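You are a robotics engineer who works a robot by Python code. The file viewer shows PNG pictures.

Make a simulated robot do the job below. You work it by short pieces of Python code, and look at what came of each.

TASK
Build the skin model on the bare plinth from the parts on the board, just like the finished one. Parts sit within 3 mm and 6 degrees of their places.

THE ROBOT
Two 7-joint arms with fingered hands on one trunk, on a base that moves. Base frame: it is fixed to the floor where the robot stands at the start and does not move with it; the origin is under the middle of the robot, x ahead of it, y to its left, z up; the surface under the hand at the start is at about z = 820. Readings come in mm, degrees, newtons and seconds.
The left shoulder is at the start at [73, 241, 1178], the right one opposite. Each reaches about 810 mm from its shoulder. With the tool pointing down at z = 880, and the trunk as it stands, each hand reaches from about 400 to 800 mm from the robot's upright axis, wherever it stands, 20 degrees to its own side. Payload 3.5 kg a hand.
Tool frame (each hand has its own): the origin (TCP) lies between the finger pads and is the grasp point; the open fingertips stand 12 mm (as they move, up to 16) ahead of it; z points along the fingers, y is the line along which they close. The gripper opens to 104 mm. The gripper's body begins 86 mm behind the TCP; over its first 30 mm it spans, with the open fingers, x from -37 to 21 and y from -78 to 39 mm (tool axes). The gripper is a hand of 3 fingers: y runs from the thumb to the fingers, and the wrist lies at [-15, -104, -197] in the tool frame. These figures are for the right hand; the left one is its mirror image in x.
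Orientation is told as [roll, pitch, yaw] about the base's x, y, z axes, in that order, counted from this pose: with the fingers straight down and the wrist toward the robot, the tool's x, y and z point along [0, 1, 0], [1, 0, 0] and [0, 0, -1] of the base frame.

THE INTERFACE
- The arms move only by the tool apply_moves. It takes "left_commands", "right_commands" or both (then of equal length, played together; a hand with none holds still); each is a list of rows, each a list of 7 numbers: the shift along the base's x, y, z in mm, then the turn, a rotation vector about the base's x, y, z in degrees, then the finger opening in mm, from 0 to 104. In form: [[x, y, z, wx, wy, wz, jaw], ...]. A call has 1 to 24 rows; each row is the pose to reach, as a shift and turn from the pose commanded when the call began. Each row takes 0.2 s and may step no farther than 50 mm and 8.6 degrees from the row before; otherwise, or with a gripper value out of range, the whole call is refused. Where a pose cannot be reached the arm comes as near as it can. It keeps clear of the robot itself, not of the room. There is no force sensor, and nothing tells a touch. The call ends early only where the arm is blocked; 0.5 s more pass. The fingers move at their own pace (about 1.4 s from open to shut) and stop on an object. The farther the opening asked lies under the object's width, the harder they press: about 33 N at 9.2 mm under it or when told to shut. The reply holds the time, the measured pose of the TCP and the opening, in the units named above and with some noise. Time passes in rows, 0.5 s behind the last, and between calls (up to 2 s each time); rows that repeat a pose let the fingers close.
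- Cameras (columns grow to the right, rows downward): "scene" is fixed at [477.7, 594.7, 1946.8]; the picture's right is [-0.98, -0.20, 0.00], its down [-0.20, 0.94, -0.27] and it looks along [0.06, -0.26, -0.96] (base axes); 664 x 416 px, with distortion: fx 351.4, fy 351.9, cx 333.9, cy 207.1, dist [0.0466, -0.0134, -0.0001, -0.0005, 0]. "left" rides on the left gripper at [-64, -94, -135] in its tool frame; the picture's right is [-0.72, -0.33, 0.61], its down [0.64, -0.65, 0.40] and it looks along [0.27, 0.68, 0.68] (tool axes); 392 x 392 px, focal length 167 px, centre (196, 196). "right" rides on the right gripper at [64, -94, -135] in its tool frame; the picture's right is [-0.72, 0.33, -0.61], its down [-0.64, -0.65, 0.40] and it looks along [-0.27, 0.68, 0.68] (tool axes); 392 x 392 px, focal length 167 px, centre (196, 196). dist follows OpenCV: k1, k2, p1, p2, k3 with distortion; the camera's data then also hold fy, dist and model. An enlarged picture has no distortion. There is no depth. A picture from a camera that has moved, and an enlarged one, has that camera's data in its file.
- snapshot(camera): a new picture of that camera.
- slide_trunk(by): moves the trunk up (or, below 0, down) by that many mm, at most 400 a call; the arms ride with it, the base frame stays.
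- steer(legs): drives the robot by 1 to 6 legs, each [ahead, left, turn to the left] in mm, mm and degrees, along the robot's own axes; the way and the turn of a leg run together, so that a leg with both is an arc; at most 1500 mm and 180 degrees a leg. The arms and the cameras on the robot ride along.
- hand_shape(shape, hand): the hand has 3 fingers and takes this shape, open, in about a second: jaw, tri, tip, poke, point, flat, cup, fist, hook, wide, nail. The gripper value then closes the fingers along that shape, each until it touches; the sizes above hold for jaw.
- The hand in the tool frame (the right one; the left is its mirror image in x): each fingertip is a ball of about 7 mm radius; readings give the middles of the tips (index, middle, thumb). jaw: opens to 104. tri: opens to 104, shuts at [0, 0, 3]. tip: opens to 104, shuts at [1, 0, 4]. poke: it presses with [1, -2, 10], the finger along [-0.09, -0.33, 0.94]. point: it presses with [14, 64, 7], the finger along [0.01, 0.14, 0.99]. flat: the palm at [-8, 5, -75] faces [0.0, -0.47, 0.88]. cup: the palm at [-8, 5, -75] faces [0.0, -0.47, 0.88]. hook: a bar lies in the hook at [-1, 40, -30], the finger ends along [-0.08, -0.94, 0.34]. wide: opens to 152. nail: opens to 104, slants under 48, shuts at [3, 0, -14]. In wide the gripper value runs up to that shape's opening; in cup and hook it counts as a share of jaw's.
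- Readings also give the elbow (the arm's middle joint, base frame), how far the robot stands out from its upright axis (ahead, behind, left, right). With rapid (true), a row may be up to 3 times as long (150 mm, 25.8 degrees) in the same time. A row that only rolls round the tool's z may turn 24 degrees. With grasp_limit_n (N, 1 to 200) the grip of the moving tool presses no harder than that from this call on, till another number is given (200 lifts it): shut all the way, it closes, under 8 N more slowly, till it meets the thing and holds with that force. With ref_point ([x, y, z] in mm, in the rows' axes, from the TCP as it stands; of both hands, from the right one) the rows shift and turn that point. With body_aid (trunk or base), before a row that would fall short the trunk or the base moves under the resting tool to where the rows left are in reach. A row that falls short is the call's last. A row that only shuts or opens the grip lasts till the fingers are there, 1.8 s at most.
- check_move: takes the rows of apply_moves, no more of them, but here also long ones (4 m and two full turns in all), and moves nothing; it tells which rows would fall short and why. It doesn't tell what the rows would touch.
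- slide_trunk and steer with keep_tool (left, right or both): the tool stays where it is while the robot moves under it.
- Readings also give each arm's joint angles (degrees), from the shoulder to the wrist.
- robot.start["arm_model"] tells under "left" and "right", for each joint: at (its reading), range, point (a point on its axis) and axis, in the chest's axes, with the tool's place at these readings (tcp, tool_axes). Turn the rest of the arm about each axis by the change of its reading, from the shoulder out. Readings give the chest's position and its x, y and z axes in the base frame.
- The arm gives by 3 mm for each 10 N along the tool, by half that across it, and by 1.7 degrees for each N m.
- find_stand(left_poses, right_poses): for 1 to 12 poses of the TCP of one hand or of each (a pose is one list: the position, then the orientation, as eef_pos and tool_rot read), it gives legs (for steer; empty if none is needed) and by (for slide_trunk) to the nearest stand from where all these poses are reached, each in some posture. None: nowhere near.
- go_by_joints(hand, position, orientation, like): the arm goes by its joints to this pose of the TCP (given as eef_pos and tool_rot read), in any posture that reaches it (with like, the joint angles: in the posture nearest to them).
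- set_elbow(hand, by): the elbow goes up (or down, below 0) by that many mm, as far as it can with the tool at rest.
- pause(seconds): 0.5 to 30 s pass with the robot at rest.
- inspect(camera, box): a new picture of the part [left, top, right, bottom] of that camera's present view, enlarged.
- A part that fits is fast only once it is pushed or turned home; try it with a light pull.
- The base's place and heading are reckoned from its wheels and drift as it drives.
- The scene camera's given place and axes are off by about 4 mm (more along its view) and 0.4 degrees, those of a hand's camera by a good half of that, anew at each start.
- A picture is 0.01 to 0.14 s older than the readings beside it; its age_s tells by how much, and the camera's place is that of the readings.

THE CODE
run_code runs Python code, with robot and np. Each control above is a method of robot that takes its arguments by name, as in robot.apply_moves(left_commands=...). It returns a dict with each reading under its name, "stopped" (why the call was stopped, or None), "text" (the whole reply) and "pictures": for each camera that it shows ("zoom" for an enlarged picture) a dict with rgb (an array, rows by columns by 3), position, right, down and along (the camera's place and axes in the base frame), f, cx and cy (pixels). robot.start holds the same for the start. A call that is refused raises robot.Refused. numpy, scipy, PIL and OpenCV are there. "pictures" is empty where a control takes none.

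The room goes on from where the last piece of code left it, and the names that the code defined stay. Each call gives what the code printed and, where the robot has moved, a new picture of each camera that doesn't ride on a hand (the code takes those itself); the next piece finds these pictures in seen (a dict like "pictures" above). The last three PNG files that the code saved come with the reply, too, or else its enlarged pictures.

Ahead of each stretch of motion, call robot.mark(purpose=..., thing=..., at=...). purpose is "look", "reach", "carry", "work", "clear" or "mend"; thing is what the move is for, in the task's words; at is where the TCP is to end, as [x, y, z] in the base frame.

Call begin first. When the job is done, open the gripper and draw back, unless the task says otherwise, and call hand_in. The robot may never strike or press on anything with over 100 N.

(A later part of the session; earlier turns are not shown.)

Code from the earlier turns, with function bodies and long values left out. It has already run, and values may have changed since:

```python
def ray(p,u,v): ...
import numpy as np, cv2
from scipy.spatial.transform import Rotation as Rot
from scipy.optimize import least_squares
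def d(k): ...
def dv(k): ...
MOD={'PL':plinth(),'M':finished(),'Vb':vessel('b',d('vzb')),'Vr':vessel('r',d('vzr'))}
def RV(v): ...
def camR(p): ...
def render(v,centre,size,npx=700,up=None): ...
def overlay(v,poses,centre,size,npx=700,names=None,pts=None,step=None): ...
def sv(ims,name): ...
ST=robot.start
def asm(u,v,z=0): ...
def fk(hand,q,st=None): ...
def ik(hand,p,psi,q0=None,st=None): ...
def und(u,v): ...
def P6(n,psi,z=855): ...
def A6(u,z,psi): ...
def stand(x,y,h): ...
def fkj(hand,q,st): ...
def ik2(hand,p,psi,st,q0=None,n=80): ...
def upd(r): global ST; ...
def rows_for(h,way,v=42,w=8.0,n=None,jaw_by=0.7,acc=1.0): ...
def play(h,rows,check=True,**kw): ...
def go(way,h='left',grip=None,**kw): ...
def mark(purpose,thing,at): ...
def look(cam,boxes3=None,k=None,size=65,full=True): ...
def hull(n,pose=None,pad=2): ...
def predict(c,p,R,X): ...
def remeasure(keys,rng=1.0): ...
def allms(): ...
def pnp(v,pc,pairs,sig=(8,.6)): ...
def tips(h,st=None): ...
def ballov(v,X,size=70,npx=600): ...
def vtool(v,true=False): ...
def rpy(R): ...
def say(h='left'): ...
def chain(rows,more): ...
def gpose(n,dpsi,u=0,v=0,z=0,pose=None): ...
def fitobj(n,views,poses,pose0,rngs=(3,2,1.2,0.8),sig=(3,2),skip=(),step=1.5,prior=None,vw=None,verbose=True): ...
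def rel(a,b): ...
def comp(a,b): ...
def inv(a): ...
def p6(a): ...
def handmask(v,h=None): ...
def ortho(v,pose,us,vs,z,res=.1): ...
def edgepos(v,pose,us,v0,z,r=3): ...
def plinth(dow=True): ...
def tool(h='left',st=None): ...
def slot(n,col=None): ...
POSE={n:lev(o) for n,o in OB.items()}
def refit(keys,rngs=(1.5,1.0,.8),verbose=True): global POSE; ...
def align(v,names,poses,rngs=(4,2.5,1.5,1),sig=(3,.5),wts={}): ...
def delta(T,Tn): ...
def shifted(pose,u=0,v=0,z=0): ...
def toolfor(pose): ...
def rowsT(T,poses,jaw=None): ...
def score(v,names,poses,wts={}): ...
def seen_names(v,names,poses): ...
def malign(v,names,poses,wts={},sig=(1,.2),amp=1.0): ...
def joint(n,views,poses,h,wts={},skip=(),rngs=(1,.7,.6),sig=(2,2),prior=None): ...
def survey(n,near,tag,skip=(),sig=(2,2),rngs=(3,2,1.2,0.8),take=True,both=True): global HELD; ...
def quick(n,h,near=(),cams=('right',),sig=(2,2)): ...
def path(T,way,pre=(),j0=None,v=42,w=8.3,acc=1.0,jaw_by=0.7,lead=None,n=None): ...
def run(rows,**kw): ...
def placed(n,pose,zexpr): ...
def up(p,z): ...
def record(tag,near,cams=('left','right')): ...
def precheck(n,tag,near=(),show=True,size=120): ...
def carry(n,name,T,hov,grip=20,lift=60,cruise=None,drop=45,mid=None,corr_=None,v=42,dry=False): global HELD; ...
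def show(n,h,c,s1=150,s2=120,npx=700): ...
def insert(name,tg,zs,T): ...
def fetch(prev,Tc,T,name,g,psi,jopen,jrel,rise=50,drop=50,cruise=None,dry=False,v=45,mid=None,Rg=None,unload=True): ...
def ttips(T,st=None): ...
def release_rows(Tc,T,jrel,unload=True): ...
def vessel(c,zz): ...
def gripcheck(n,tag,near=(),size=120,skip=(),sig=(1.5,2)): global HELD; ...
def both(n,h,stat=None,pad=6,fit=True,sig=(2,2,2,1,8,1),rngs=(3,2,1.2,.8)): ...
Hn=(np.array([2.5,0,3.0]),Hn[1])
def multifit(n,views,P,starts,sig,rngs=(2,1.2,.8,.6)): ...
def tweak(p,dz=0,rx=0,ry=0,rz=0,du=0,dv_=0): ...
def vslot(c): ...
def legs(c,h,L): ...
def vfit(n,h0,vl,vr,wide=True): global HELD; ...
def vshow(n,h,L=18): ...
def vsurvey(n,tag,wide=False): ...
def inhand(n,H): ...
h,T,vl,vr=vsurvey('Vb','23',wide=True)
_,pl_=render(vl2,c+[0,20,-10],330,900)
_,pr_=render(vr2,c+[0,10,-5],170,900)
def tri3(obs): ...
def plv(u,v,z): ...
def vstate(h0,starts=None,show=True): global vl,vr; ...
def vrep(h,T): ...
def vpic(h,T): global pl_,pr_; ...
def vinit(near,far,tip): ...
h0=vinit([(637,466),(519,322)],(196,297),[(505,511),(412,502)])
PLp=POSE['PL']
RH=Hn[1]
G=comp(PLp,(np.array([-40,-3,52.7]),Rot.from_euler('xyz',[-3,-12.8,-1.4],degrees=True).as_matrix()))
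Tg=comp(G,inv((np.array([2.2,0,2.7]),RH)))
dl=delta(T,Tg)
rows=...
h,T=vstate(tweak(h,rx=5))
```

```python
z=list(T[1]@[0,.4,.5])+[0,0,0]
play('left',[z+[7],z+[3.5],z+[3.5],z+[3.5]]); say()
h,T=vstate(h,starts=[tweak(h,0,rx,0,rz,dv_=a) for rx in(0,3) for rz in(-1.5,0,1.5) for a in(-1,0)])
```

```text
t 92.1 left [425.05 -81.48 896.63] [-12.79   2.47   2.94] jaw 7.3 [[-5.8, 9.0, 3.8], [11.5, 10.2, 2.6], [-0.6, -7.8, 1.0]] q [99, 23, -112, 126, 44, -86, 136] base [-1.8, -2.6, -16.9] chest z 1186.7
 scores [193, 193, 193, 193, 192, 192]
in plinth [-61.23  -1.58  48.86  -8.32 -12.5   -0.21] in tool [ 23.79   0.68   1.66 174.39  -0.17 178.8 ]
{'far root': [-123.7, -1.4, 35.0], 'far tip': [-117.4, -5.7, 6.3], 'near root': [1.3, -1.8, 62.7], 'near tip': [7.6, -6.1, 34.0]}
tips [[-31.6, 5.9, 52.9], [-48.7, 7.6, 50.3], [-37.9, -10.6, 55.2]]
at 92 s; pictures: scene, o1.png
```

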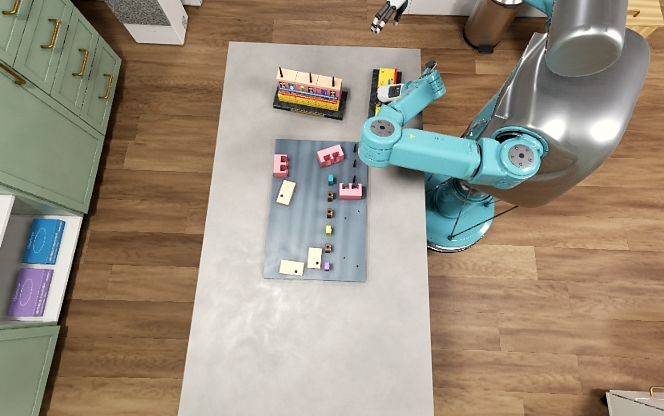

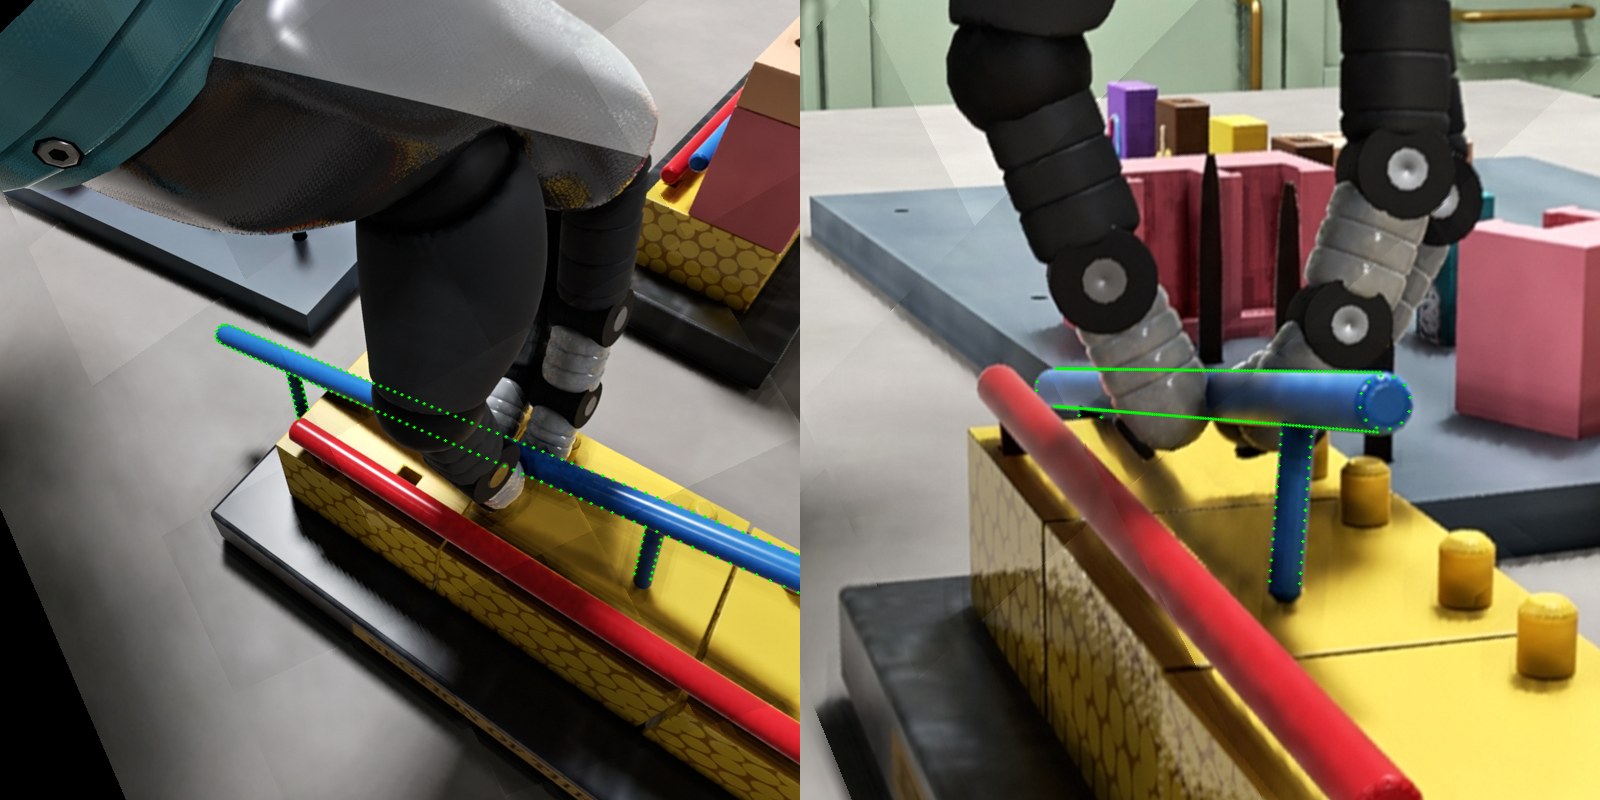

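```python
HELD=rel(T,h)
def inhand2(n,H):
    v=look('left',[hull(n,comp(tool(),H),6)],size=65); handmask(v); T=vtool(v,True); h0=comp(T,H)
    f=multifit(n,[v],{},[tweak(h0,dz,0,0,rz) for dz in(0,1.5) for rz in(-1.5,0,1.5)],(.3,.25,2,1,1,3),rngs=(3,2,1,.6)) if False else max((fitobj(n,[v],{},tweak(h0,dz,0,0,rz),sig=(.3,.3,2,1,1,3),rngs=(2,1,.6),verbose=False) for dz in(0,1.5) for rz in(-1.5,0,1.5)),key=lambda f:score(v,[n],{n:f}))
    return rel(T,f),score(v,[n],{n:f})
H,s=inhand2('Vb',HELD); print(ST['time_s'],p6(H),int(s))
for i in range(2):
    upd(robot.pause(seconds=1)); H,s=inhand2('Vb',HELD); print(ST['time_s'],ST['left_grip_width'],ST['left_fingertips'],p6(H),int(s))
sv(render(vl,h[0],60,100)[0],'o1')
```

```text
92.1 [ 24.09   0.81   1.85 174.2   -0.17 178.81] 124
93.1 7.6 [[-5.8, 9.0, 3.8], [11.4, 9.0, 3.8], [-0.4, -9.6, 1.7]] [ 23.82   0.43   2.51 173.82   0.13 178.39] 113
94.1 5.9 [[-5.6, 9.6, 3.8], [11.4, 9.0, 3.8], [-0.4, -9.6, 1.7]] [ 23.6    0.38   2.05 173.91  -0.35 178.77] 117
at 94 s; pictures: scene, o1.png
```

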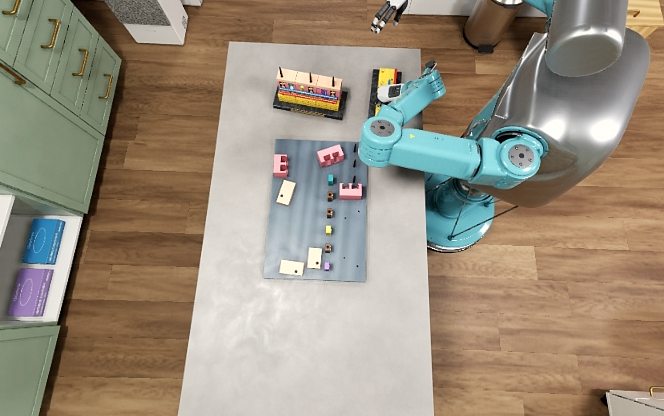

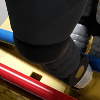

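```python
HELD=(np.array([23.7,.5,2.1]),H[1]); T=(T[0],T[1]); h=comp(T,HELD); tg=vslot('b')[:2]
r0=rel(PLp,h); e0=p6(r0); print(e0)
def plp(u,v,z,rx,ry,rz): return comp(PLp,(np.array([u,v,z],float),Rot.from_euler('xyz',[rx,ry,rz],degrees=True).as_matrix()))
seq=[plp(-61,-1.7,51.5,-8,-11.8,0),plp(-60,-2,56.5,-7,-9,0),plp(-58.5,-2.5,62.5,-5,-5.5,0),plp(-57,-3,68,-3,-2,0),plp(-54,-4,71.5,-1,0,0),plp(-45,-5.5,72,0,0,0),plp(-30,-8,71.5,0,0,0),plp(-15,-10,71,0,0,0),plp(-5,-11.5,70,0,0,0),plp(0,-12,69.5,0,0,0)]
mark('carry','blue vessel',toolfor(tg)[0])
play('left',rowsT(T,[toolfor(q) for q in seq])); say()
h,T,vl,vr=vsurvey('Vb','24',wide=True); print('leg tips over holes',legs('b',h,29.7)); vshow('Vb',h,26)
```

```text
[-61.05  -1.79  48.46  -8.81 -12.32  -0.19]
t 96.5 left [ 420.96 -144.28  913.2 ] [-0.6  -5.81  3.69] jaw 6.4 [[-5.6, 9.6, 3.8], [10.9, 9.3, 2.7], [-0.4, -9.6, 1.7]] q [101, 1, -109, 108, 54, -98, 132] base [-1.8, -2.6, -16.9] chest z 1186.1
 scores [211, 210, 210, 210, 210, 210]
 joint [('l', 'F2', 113, 1.0), ('l', 'F1', 129, 0.5), ('l', 'F3', 177, 0.5), ('l', 'Vb', 202, 0.4), ('r', 'F2', 131, 0.6), ('r', 'F1', 112, 0.7), ('r', 'F3', 222, 0.6), ('r', 'Vb', 145, 0.7)] sd [0.1  0.11 0.1  0.06 0.32 0.04]
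 in hand [ 23.52  -0.33   1.17 175.28  -0.37 178.54] 
 part vs slot [-0.16  2.45 17.54  0.99 -0.28  0.35]
leg tips over holes [array([-0.01,  2.58,  6.82]), array([-0.02,  3.35,  7.46])]
at 97 s; pictures: scene, o1.png
```

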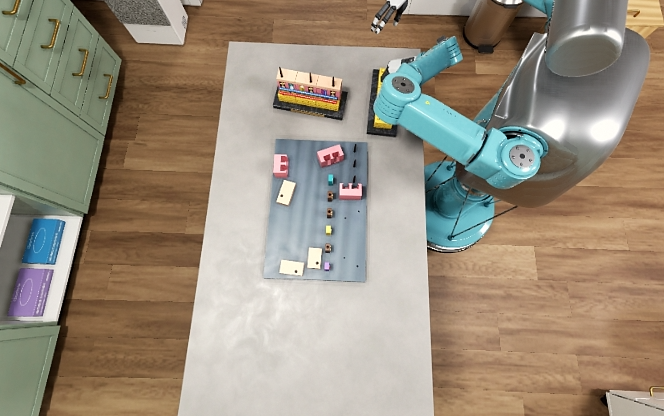

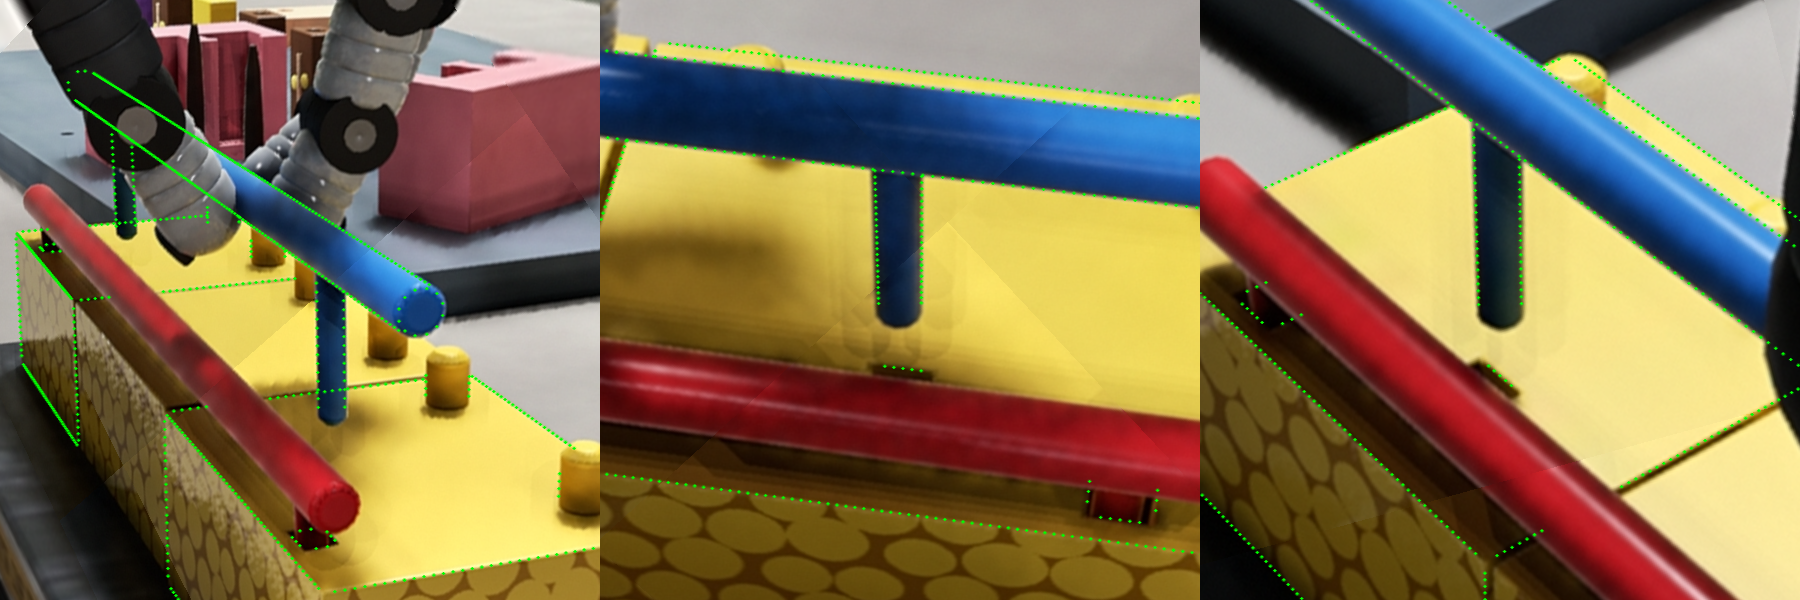

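```python
mark('work','blue vessel',toolfor(tg)[0])
rows=rowsT(T,[toolfor(shifted(tg,0,.9,14.5)),toolfor(shifted(tg,0,.15,12.0))]); play('left',rows); say()
h,T,vl,vr=vsurvey('Vb','25'); print('leg tips over holes',legs('b',h,29.7)); vshow('Vb',h,24)
```

```text
t 97.2 left [ 419.44 -145.01  906.8 ] [-0.33 -4.7   3.1 ] jaw 6.4 [[-5.6, 9.6, 3.8], [10.9, 9.3, 2.7], [-0.4, -9.6, 1.7]] q [101, 1, -109, 108, 54, -98, 131] base [-1.8, -2.6, -16.9] chest z 1186.1
 scores [190, 187, 185]
 joint [('l', 'F2', 119, 0.9), ('l', 'F1', 129, 0.5), ('l', 'F3', 191, 0.6), ('l', 'Vb', 202, 0.5), ('r', 'F2', 115, 0.6), ('r', 'F1', 96, 0.6), ('r', 'F3', 217, 0.5), ('r', 'Vb', 131, 0.8)] sd [0.11 0.09 0.13 0.08 0.36 0.06]
 in hand [ 23.51  -0.6    0.86 176.13  -0.44 178.44] 
 part vs slot [ 0.17 -0.12 12.26  0.71  0.12 -0.09]
leg tips over holes [array([0.11, 0.35, 2.  ]), array([0.11, 0.14, 1.73])]
at 97 s; pictures: scene, o1.png
```

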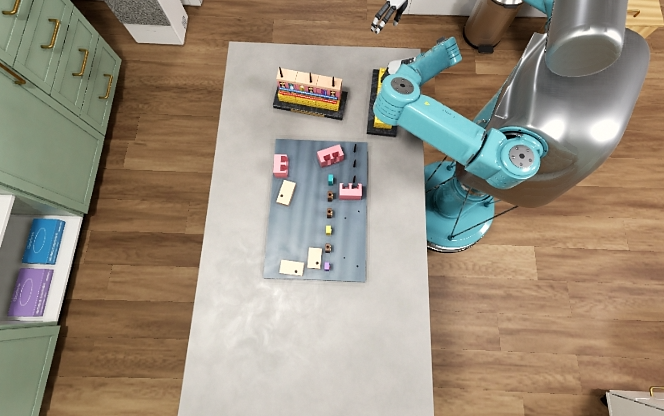

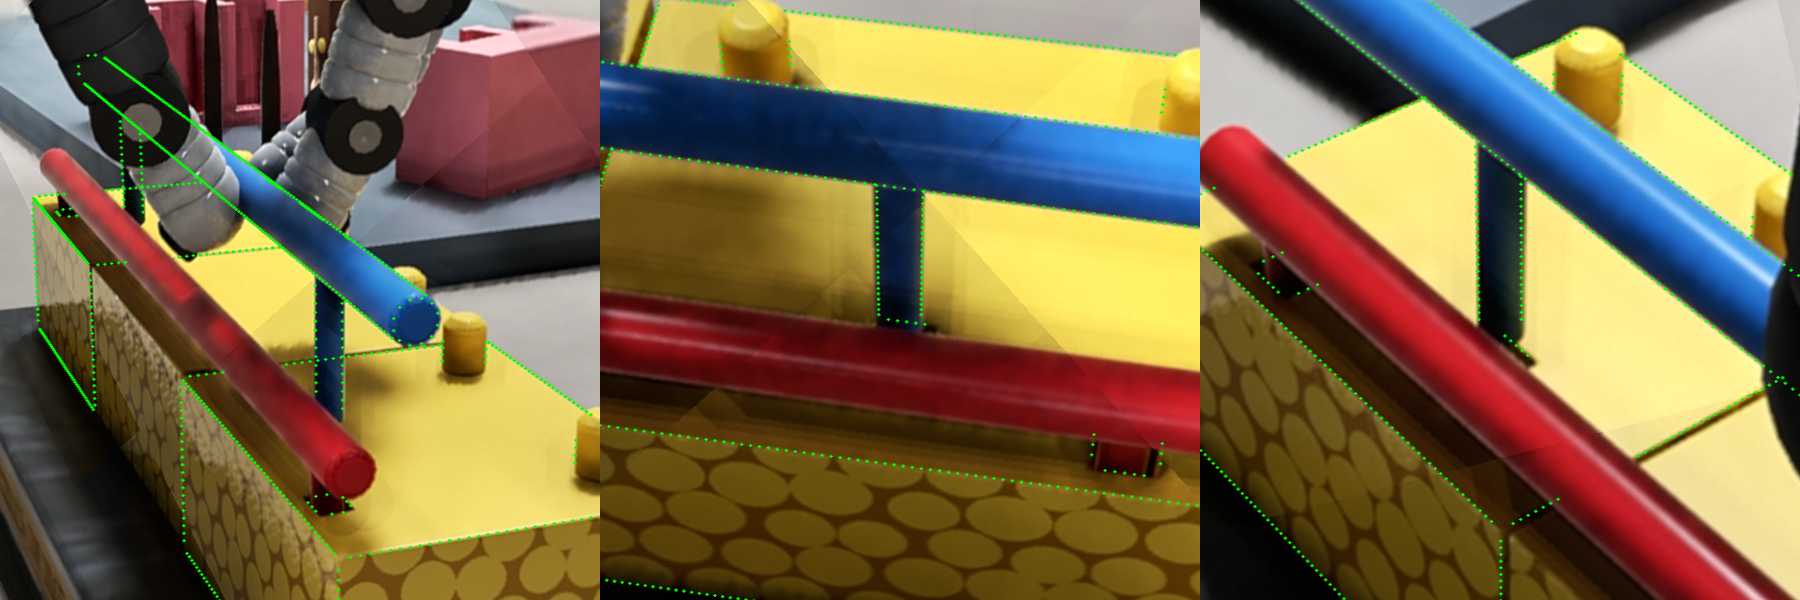

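```python
play('left',[[0,0,z,0,0,0,3.5] for z in (-2.5,-5.5,-8.8)]); say(); Tc=(up(T[0],-8.8),T[1])
h,T,vl,vr=vsurvey('Vb','26'); print('leg tips over holes',legs('b',h,29.7)); vshow('Vb',h,16)
```

```text
t 98.2 left [ 418.67 -144.63  900.66] [-0.27 -4.83  3.28] jaw 6.5 [[-6.4, 9.3, 3.6], [9.7, 8.1, 3.9], [-0.4, -9.6, 1.7]] q [100, 1, -110, 107, 53, -97, 131] base [-1.8, -2.6, -16.9] chest z 1186.2
 scores [168, 166, 165]
 joint [('l', 'F2', 97, 0.7), ('l', 'F1', 130, 0.6), ('l', 'F3', 187, 0.6), ('l', 'Vb', 145, 0.3), ('r', 'F2', 119, 0.6), ('r', 'F1', 95, 0.5), ('r', 'F3', 215, 0.6), ('r', 'Vb', 114, 0.7)] sd [0.32 0.12 0.34 0.26 0.74 0.21]
 in hand [ 23.33  -0.87   0.77 176.21   0.28 178.08] 
 part vs slot [ 0.24 -0.81  4.64  0.93 -0.75  0.27]
leg tips over holes [array([ 0.63, -0.63, -6.59]), array([ 0.62, -0.02, -4.92])]
at 98 s; pictures: scene, o1.png
```

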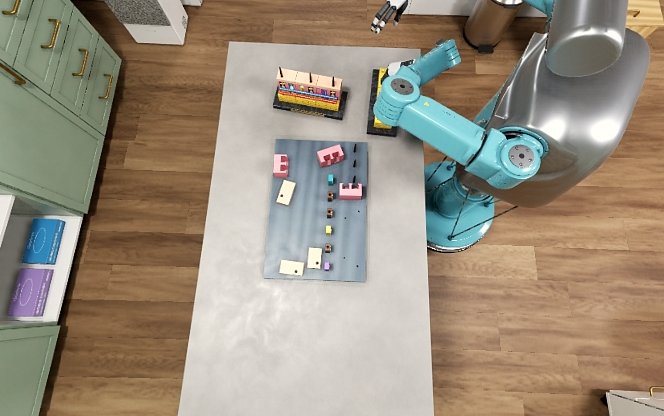

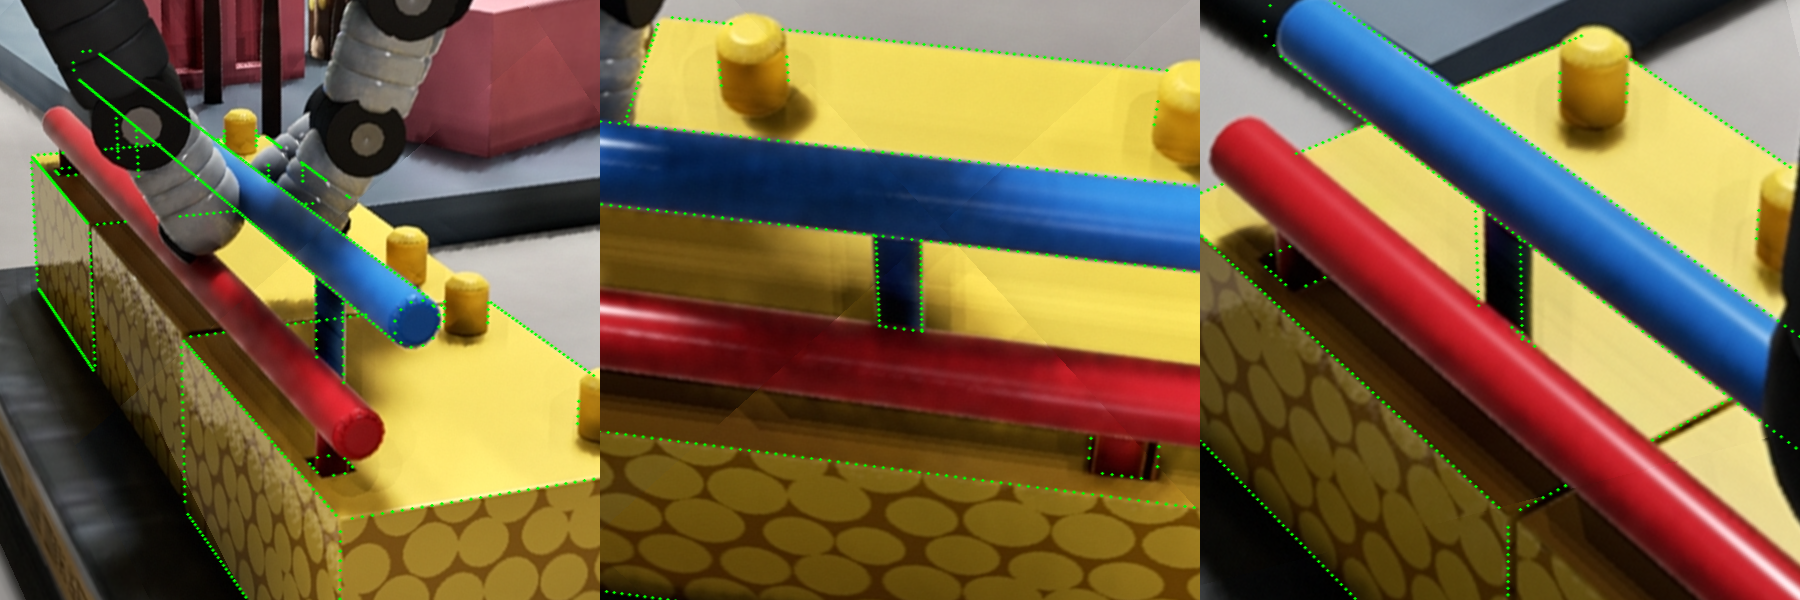

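```python
MOD['Vb']=vessel('b',d('mzb')); placed('Vb',tg,d('zp')+d('Hf')+d('mzb'))
g,psi=gpose('D2',0,-1.3,-1,44.5); print(g,psi); p=T[0]
way=[(up(p,22),Tc[1],22),((440,-90,950),5,45),((492,100,955),9,76),(up(g,45)+[3,-6,0],psi,80),(up(g,13),psi,80)]
rows=path(Tc,way,pre=[[0,0,1.5,0,0,0,12],[0,0,2.5,0,0,0,18],[0,0,2.5,0,0,0,18]],v=44,acc=2); print(len(rows))
mark('reach','middle dermis block',g); run(rows); say()
def seat(names,cams=('right','scene'),sig=(2,2,2,3,6,3)):
    "how the placed parts sit, seen by the still cameras"
    vs=[]
    for c in cams:
        w=look(c,[hull(n,pad=5) for n in names]+[hull('PL')],c[0]+'seat')
        if c!='scene': w['tiles']+=look(c,[hull(k) for k in POSE],size=130)['tiles']
        w['own']=np.zeros(6); malign(w,[k for k in POSE if k not in names and (c!='scene' or k in ('PL','F1','F2','F3'))],POSE,{**{k:.2 for k in POSE},'M':.05,'F1':1,'F2':1,'F3':1},sig=(1,.2) if c!='scene' else (1,.03)); vs.append(w)
    out={}
    for n in names:
        out[n]=multifit(n,vs,POSE,[POSE[n]]+[tweak(POSE[n],dz,dv_=a) for dz in(0,2) for a in(-1.5,1.5)],sig); print(n,'vs slot',p6(rel(slot(n),out[n])))
    return out,vs
o,vs=seat(['Vb','Vr'])
sv([overlay(vs[0],{**POSE,**o},asm(30,-15,45),110,700,['Vb','Vr']),overlay(vs[1],{**POSE,**o},asm(0,0,40),240,700,['Vb','Vr'])],'o1')
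T,v=precheck('D2','27',near=('B1','T'),size=150)
```

```text
[487.92 239.2  880.32] 10.531397107302547
17
t 102.1 left [488.18 238.45 893.01] [-0.31 -0.1  10.46] jaw 77.9 [[-6.1, 47.0, 4.1], [11.3, 47.0, 4.5], [0.1, -48.2, 3.5]] q [107, 86, -122, 138, 34, -73, 94] base [-1.8, -2.6, -16.9] chest z 1184.5
 scores [308, 308, 307, 307, 281]
Vb vs slot [ 0.47  0.07  0.05  1.03  0.07 -0.07]
 scores [334, 334, 333, 330, 256]
Vr vs slot [ 0.2   0.19  0.13  2.58 -0.01 -0.01]
 left ((array([ 0.12, -0.18, -0.29, -0.02, -0.12,  0.08]), 1440, 0.67), [653, 653, 653, 305])
 tool true [488.5  238.54 893.23] [-0.19 -0.15 10.43] part in tool [   1.95    0.7    57.4  -179.81   -0.15   89.9 ]
at 102 s; pictures: scene, o1.png, o2.png
```

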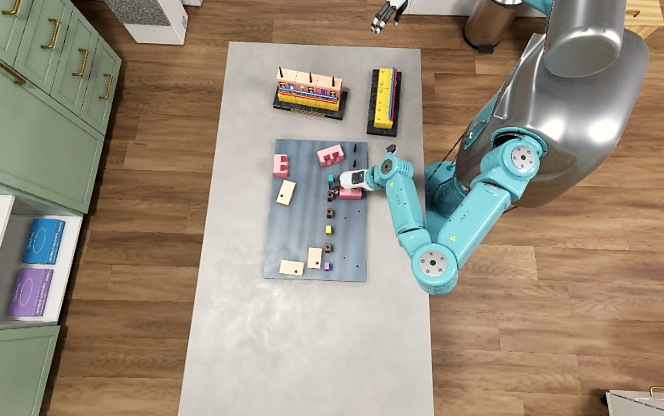

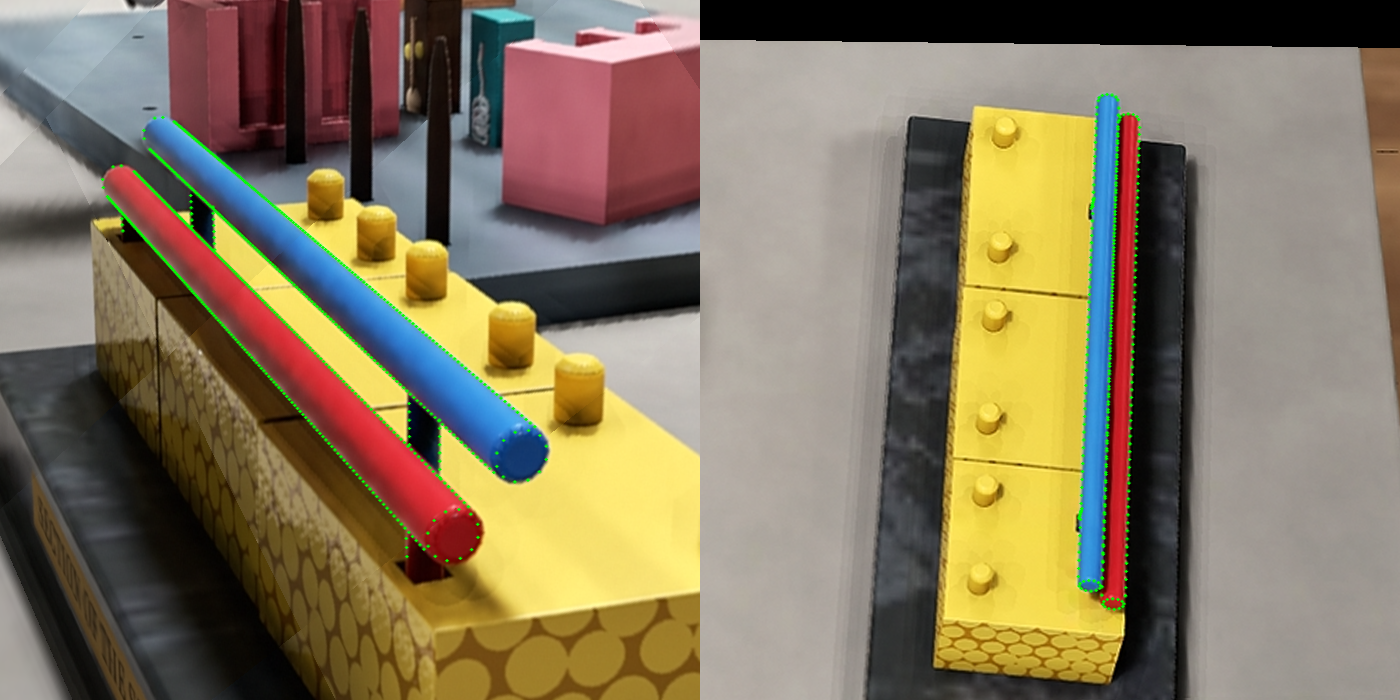

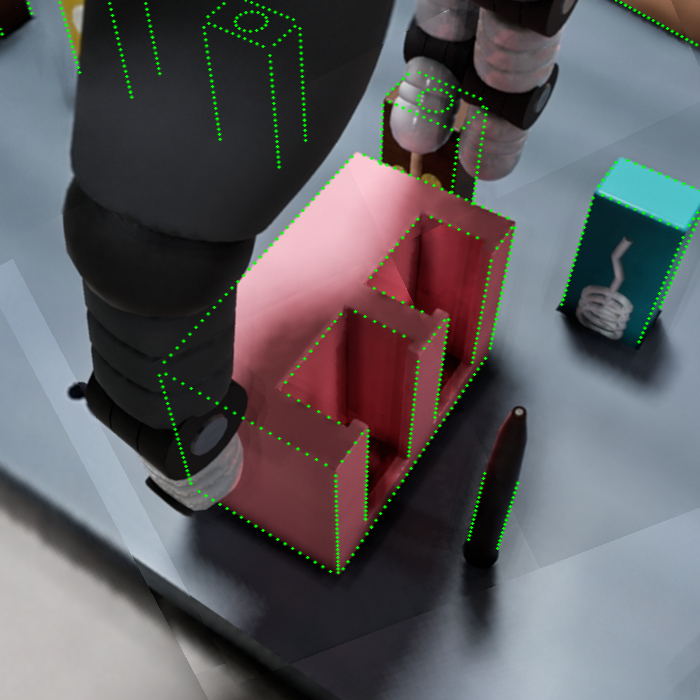

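```python
placed('Vb',o['Vb'],d('zp')+d('Hf')+d('mzb')); placed('Vr',o['Vr'],d('zp')+d('Hf')+d('mzr'))
def dslot(i): return shifted(POSE['F%d'%i],0,10,dv('Hf'))
def carry(n,name,T,hov,pre,grip=25,lift=60,cruise=None,drop=45,mid=(0,0,0),mid2=None,v=42,dry=False,slow=(),held=None):
    "pre rows (approach and shut), lift, carry to the hover pose of the part"
    global HELD
    l=np.array(pre[-1][:6]); Tg=(T[0]+l[:3],RV(l[3:])@T[1]); HELD=held or rel(Tg,POSE[n]); tp=toolfor(hov); p=Tg[0]; a0=rpy(Tg[1])[2]; a1=rpy(tp[1])[2]
    pre=chain(pre,[np.r_[0,0,z,0,0,0,pre[-1][6]] for z in slow]) if slow else pre
    A=up(p,lift); B=up(tp[0],drop); cz=cruise or max(A[2],B[2])+25
    m1=A+(B-A)*.2; m2=A+(B-A)*.8; m1[2]=max(cz-8,A[2]); m2[2]=max(cz-8,B[2]); m1=m1+mid; m2=m2+(mid if mid2 is None else mid2)
    way=[(A,Tg[1],None),(m1,a0+(a1-a0)*.25,None),(m2,a0+(a1-a0)*.85,None),(B,tp[1],None),(tp[0],tp[1],None)]
    rows=path(T,way,pre=pre,v=v,lead=2,acc=1.7); print('rows',len(rows))
    if dry: print(robot.check_move(left_commands=rows[:24])['text']); return rows
    mark('carry',name,tp[0]); run(rows,**({} if grip is None else dict(grasp_limit_n=grip))); POSE.pop(n); say()
tg=dslot(2)
pre=[[0,0,-8,0,0,0,80],[0,0,-15.5,0,0,0,76],[0,0,-15.5,0,0,0,76],[0,0,-15.5,0,0,0,0],[0,0,-15.5,0,0,0,0]]
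carry('D2','middle dermis block',T,shifted(tg,0,4.5,16),pre,lift=66,drop=24,cruise=968,mid=np.array([14,0,0]),mid2=np.array([10,0,0]))
h,T,vl,vr=survey('D2',['F1','F2','F3','Vb'],'28')
print('part vs slot',p6(rel(tg,h))); show('D2',h,asm(-8,5,60),170,140)
```

```text
rows 22
t 107.5 left [ 442.37 -108.29  932.7 ] [  0.    -0.38 -85.07] jaw 58.5 [[-5.4, 40.5, 4.2], [10.7, 40.0, 3.5], [0.9, -38.3, 3.3]] q [107, 33, -111, 110, 83, -35, 14] base [-1.8, -2.6, -16.9] chest z 1186.1
  left ((array([-0.32,  0.81, -0.68,  0.19, -0.13, -0.03]), 2303, 0.99), [682, 681, 545, 280])
  right ((array([ 1.17, -0.32, -1.11, -0.01,  0.04, -0.01]), 2031, 0.95), [628, 627, 485, 247])
 joint [('l', 'PL', 112, 0.7), ('l', 'F2', 110, 1.0), ('l', 'F1', 202, 0.8), ('l', 'F3', 117, 0.7), ('l', 'Vb', 154, 0.8), ('l', 'D2', 299, 0.6), ('r', 'PL', 45, 0.8), ('r', 'F2', 109, 0.7), ('r', 'F1', 90, 0.5), ('r', 'F3', 215, 0.8), ('r', 'Vb', 85, 1.4), ('r', 'D2', 315, 0.6)] sd [0.04 0.07 0.05 0.08 0.07 0.04]
 in hand [  1.65   0.61  41.38 179.8    0.08  90.07] was [   1.9     0.74   41.9  -179.81   -0.15   89.9 ] left-only diff [ 0.27  0.12 -0.21 -0.13 -0.09  0.01]
 tool true [ 443.14 -108.39  933.17] [  0.06  -0.6  -85.19] read [ 442.37 -108.29  932.7 ]
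part vs slot [-1.67  3.18 16.3  -0.14 -0.67  0.01]
at 108 s; pictures: scene, o1.png
```

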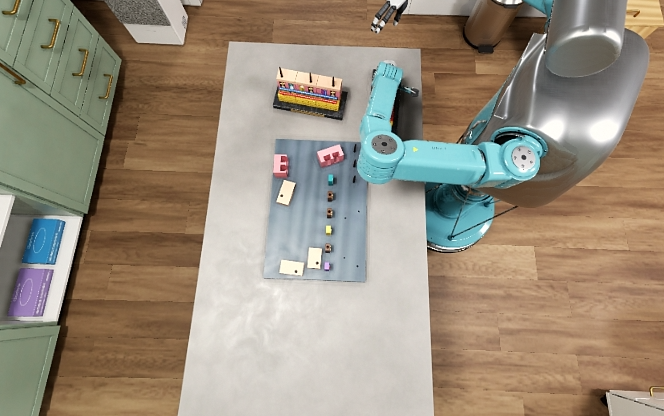

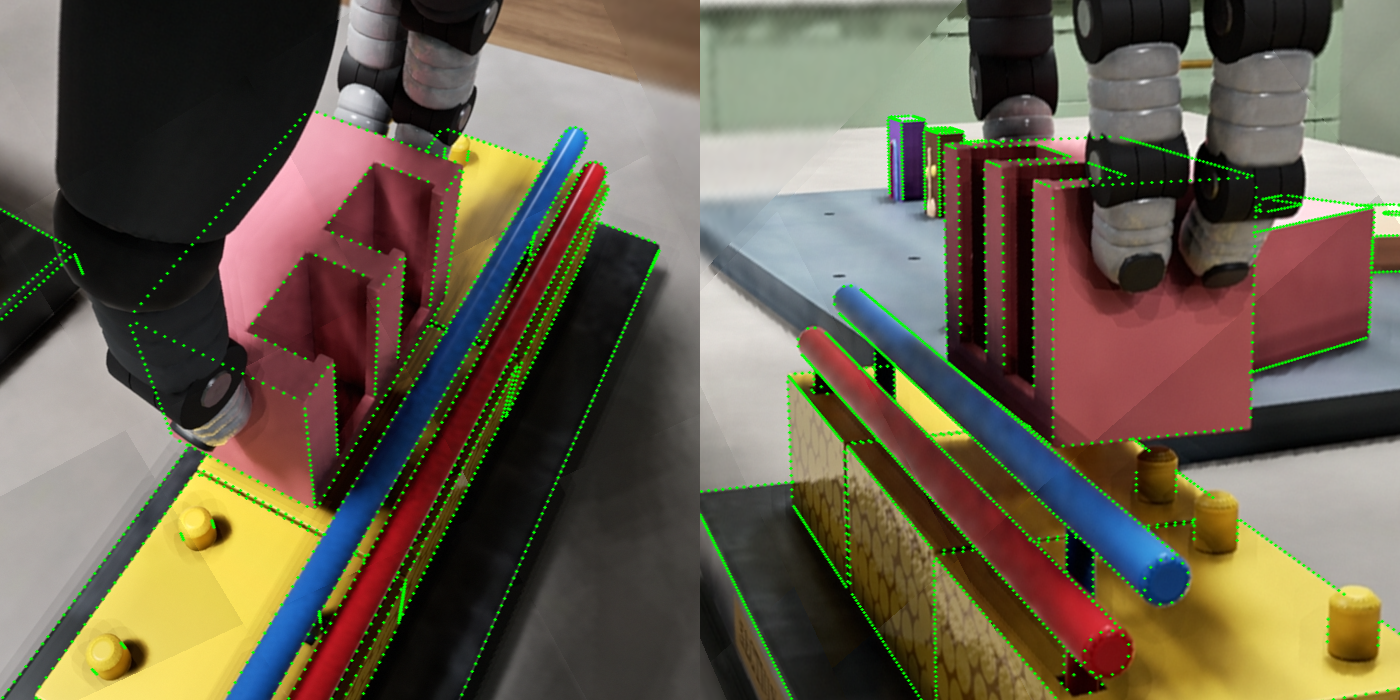

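```python
def insert2(name,tg,seq,T):
    mark('work',name,toolfor(tg)[0]); play('left',rowsT(T,[toolfor(shifted(tg,*q)) for q in seq])); say(); print('expected home',toolfor(tg)[0])
    return toolfor(shifted(tg,*seq[-1]))
Tc=insert2('middle dermis block',tg,[(-.5,1.2,14.5),(0,.1,12.5),(0,0,9),(0,0,5),(0,0,1),(0,0,-3)],T)
h,T,vl,vr=survey('D2',['F1','F2','F3','Vb'],'29')
print('part vs slot',p6(rel(tg,h))); show('D2',h,asm(-8,5,50),150,120,600)
```

```text
t 109.3 left [ 440.06 -111.98  916.77] [  0.02   0.37 -85.09] jaw 57.9 [[-5.0, 39.1, 4.4], [11.0, 39.3, 3.1], [1.7, -39.3, 3.2]] q [105, 31, -112, 110, 80, -35, 16] base [-1.8, -2.6, -16.9] chest z 1186.1
expected home [ 440.05 -110.81  916.88]
  left ((array([ 1.41,  0.94, -0.55,  0.4 , -0.26, -0.2 ]), 2234, 1.04), [644, 640, 319, 270])
  right ((array([ 1.  , -0.5 , -1.09,  0.  ,  0.02,  0.01]), 2034, 0.91), [624, 623, 490, 295])
 joint [('l', 'PL', 108, 0.7), ('l', 'F2', 103, 1.1), ('l', 'F1', 201, 0.8), ('l', 'F3', 109, 0.8), ('l', 'Vb', 134, 0.7), ('l', 'D2', 225, 0.6), ('r', 'PL', 39, 1.0), ('r', 'F2', 84, 0.6), ('r', 'F1', 87, 0.6), ('r', 'F3', 211, 0.7), ('r', 'Vb', 88, 1.1), ('r', 'D2', 235, 0.5)] sd [0.06 0.07 0.05 0.08 0.1  0.05]
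 in hand [  1.93   0.25  40.93 179.98  -0.02  90.17] was [  1.65   0.61  41.38 179.8    0.08  90.07] left-only diff [ 0.15  0.02 -0.27 -0.06 -0.12 -0.02]
 tool true [ 439.6  -111.71  916.81] [  0.03  -0.05 -85.19] read [ 440.06 -111.98  916.77]
part vs slot [ 0.59 -0.37  0.37  0.01 -0.03 -0.09]
at 109 s; pictures: scene, o1.png
```

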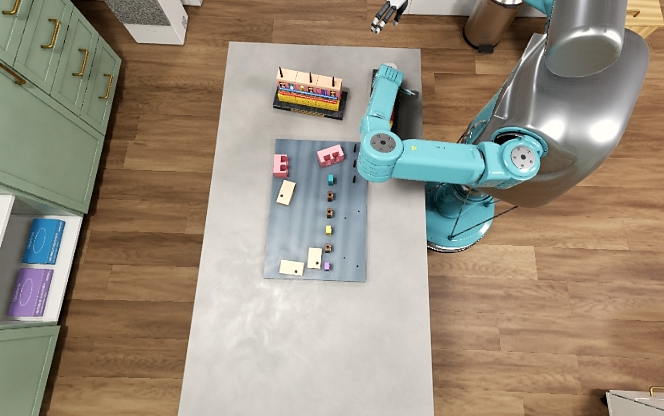

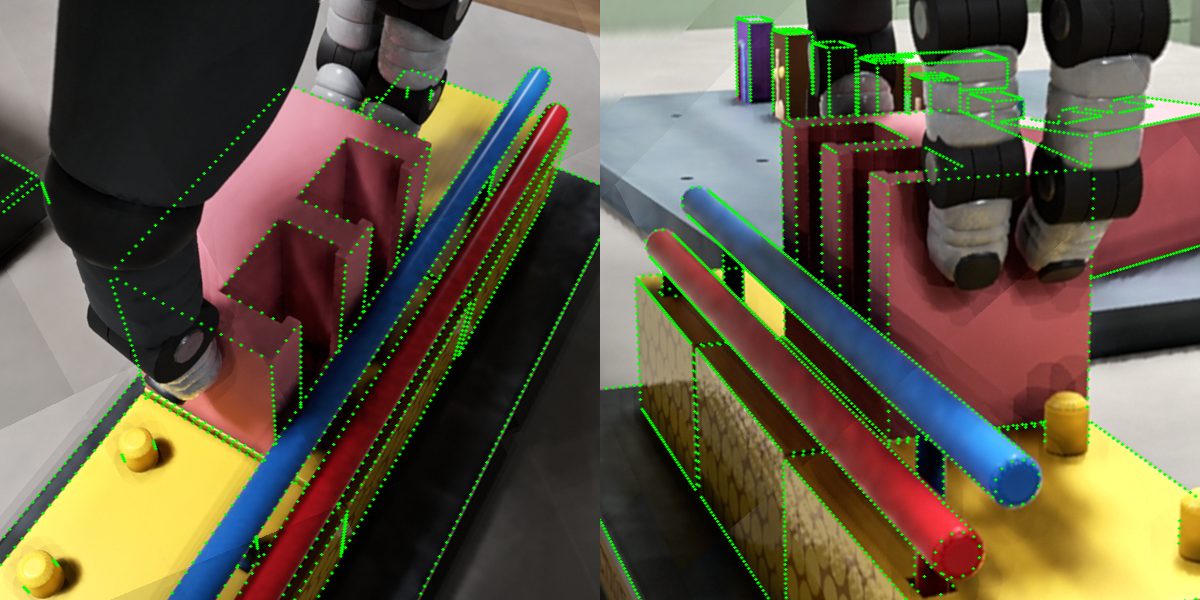

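```python
placed('D2',h,d('zp')+d('Hf'))
g,psi=gpose('D3',90,0,0,42); print(g,psi)
fetch('middle dermis block',Tc,T,'large dermis block',g,psi,56,82,rise=32,drop=45,cruise=965)
T,v=precheck('D3','30',size=130)
```

```text
[576.28 131.92 877.82] -58.039277573918184
rows 13
t 113.0 left [576.37 132.39 876.74] [ -0.14   0.31 -57.91] jaw 55.2 [[-6.0, 35.6, 3.7], [11.3, 35.5, 4.4], [0.1, -36.0, 3.0]] q [100, 66, -114, 101, 92, -31, -8] base [-1.8, -2.6, -16.9] chest z 1190.1
 left ((array([-0.8 , -0.74,  0.78,  0.04,  0.07,  0.13]), 2622, 0.99), [650, 648, 406, 264])
 tool true [577.17 131.76 876.88] [ -0.15   0.37 -58.06] part in tool [  -0.57   -0.34   41.06 -179.63   -0.15  179.98]
at 113 s; pictures: scene, o2.png
```

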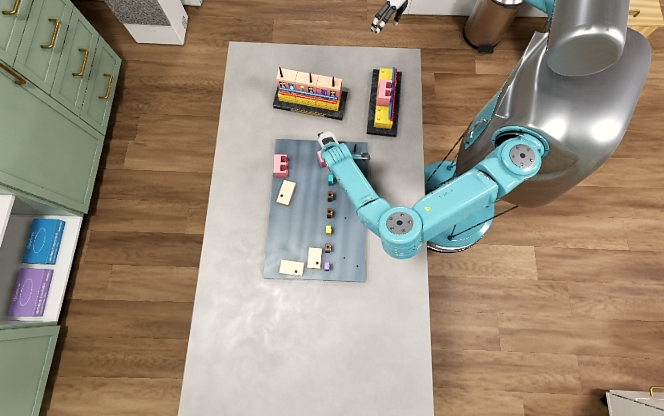

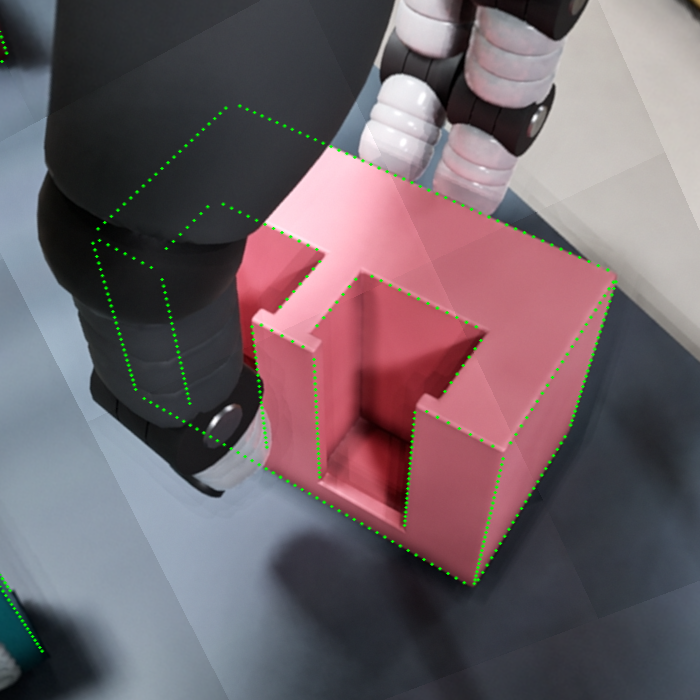

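```python
tg=dslot(3); z=[0,0,0,0,0,0]
carry('D3','large dermis block',T,shifted(tg,4.5,4.5,16),[z+[0],z+[0]],lift=66,drop=45,cruise=992,mid2=np.array([8,0,0]))
h,T,vl,vr=survey('D3',['F2','F3','D2','Vb'],'31')
print('part vs slot',p6(rel(tg,h))); show('D3',h,asm(55,5,60),170,130,600)
```

```text
rows 16
t 117.3 left [ 452.85 -190.24  934.24] [-0.17  0.21  5.57] jaw 32.0 [[-4.6, 22.6, 3.7], [11.1, 22.8, 4.1], [-0.1, -24.8, 2.7]] q [100, -2, -102, 91, 58, -95, 118] base [-1.8, -2.6, -16.9] chest z 1188.4
  left ((array([ 1.7 ,  0.52,  1.  ,  0.03, -0.1 ,  0.16]), 1548, 1.04), [528, 481, 367, 304])
  right ((array([ 0.77, -0.43,  0.83, -0.09,  0.09,  0.07]), 1970, 0.97), [560, 460, 247, 221])
 joint [('l', 'PL', 38, 1.9), ('l', 'F2', 93, 0.5), ('l', 'F3', 139, 0.4), ('l', 'Vb', 82, 0.9), ('l', 'D2', 172, 1.1), ('l', 'D3', 297, 0.8), ('r', 'PL', 48, 2.0), ('r', 'F2', 84, 0.7), ('r', 'F3', 166, 1.1), ('r', 'Vb', 99, 0.5), ('r', 'D2', 139, 0.8), ('r', 'D3', 371, 0.7)] sd [0.04 0.06 0.06 0.05 0.07 0.04]
 in hand [  0.4   -1.41  40.81 179.72  -0.72 179.33] was [  -0.57   -0.34   41.06 -179.63   -0.15  179.98] left-only diff [ 0.01  0.2  -0.53 -0.1  -0.   -0.06]
 tool true [ 453.67 -190.97  932.87] [-0.05  0.18  5.43] read [ 452.85 -190.24  934.24]
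part vs slot [ 4.98  3.73 16.56 -0.46  0.67  0.65]
at 117 s; pictures: scene, o1.png
```

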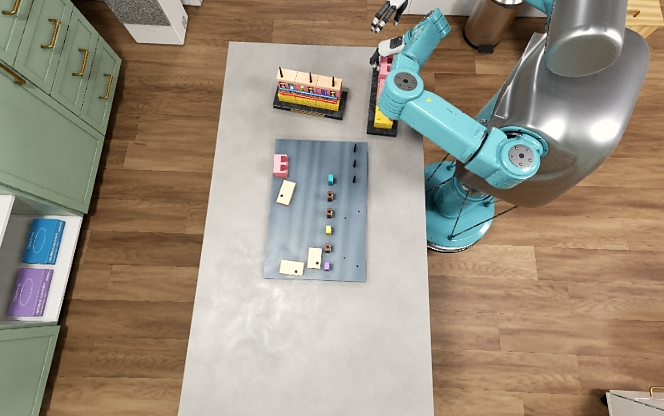

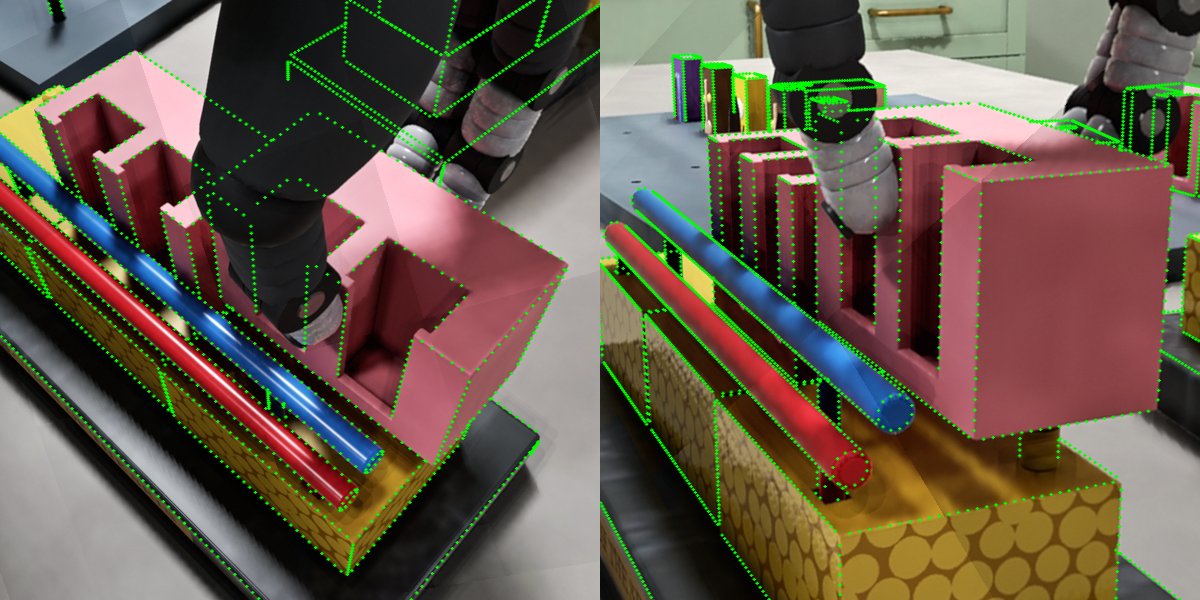

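```python
tg=tweak(dslot(3),rz=-.3,du=.15)
Tc=insert2('large dermis block',tg,[(2.2,1.8,15),(.5,.4,13.5),(0,0,12),(0,0,9),(0,0,5),(0,0,1),(0,0,-3)],T)
h,T,vl,vr=survey('D3',['F2','F3','D2','Vb'],'32')
print('part vs slot',p6(rel(dslot(3),h))); show('D3',h,asm(55,5,50),150,120,600)
```

```text
t 119.0 left [ 448.86 -185.47  915.98] [-0.7  -0.39  4.59] jaw 32.1 [[-4.6, 22.6, 3.7], [11.1, 22.8, 4.1], [0.0, -26.0, 3.3]] q [98, -2, -104, 93, 56, -94, 119] base [-1.8, -2.6, -16.9] chest z 1188.3
expected home [ 449.13 -186.09  916.32]
  left ((array([-0.09, -0.42,  0.32, -0.1 , -0.14,  0.23]), 1477, 0.95), [517, 516, 356, 224])
  right ((array([ 0.53, -0.31,  1.09, -0.05,  0.07,  0.12]), 2099, 1.11), [574, 567, 251, 203])
 joint [('l', 'PL', 48, 1.6), ('l', 'F2', 86, 0.5), ('l', 'F3', 171, 0.5), ('l', 'Vb', 70, 0.4), ('l', 'D2', 152, 1.0), ('l', 'D3', 241, 0.8), ('r', 'PL', 48, 2.4), ('r', 'F2', 87, 0.9), ('r', 'F3', 157, 1.2), ('r', 'Vb', 90, 0.4), ('r', 'D2', 131, 0.8), ('r', 'D3', 320, 0.6)] sd [0.07 0.06 0.06 0.06 0.09 0.05]
 in hand [  0.46  -1.37  40.66 179.69  -0.64 179.29] was [  0.4   -1.41  40.81 179.72  -0.72 179.33] left-only diff [-0.03  0.04 -0.47 -0.16 -0.   -0.06]
 tool true [ 449.53 -185.67  916.07] [-0.47 -0.32  4.54] read [ 448.86 -185.47  915.98]
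part vs slot [-0.46  0.5  -0.11  0.01  0.16 -0.2 ]
at 119 s; pictures: scene, o1.png
```

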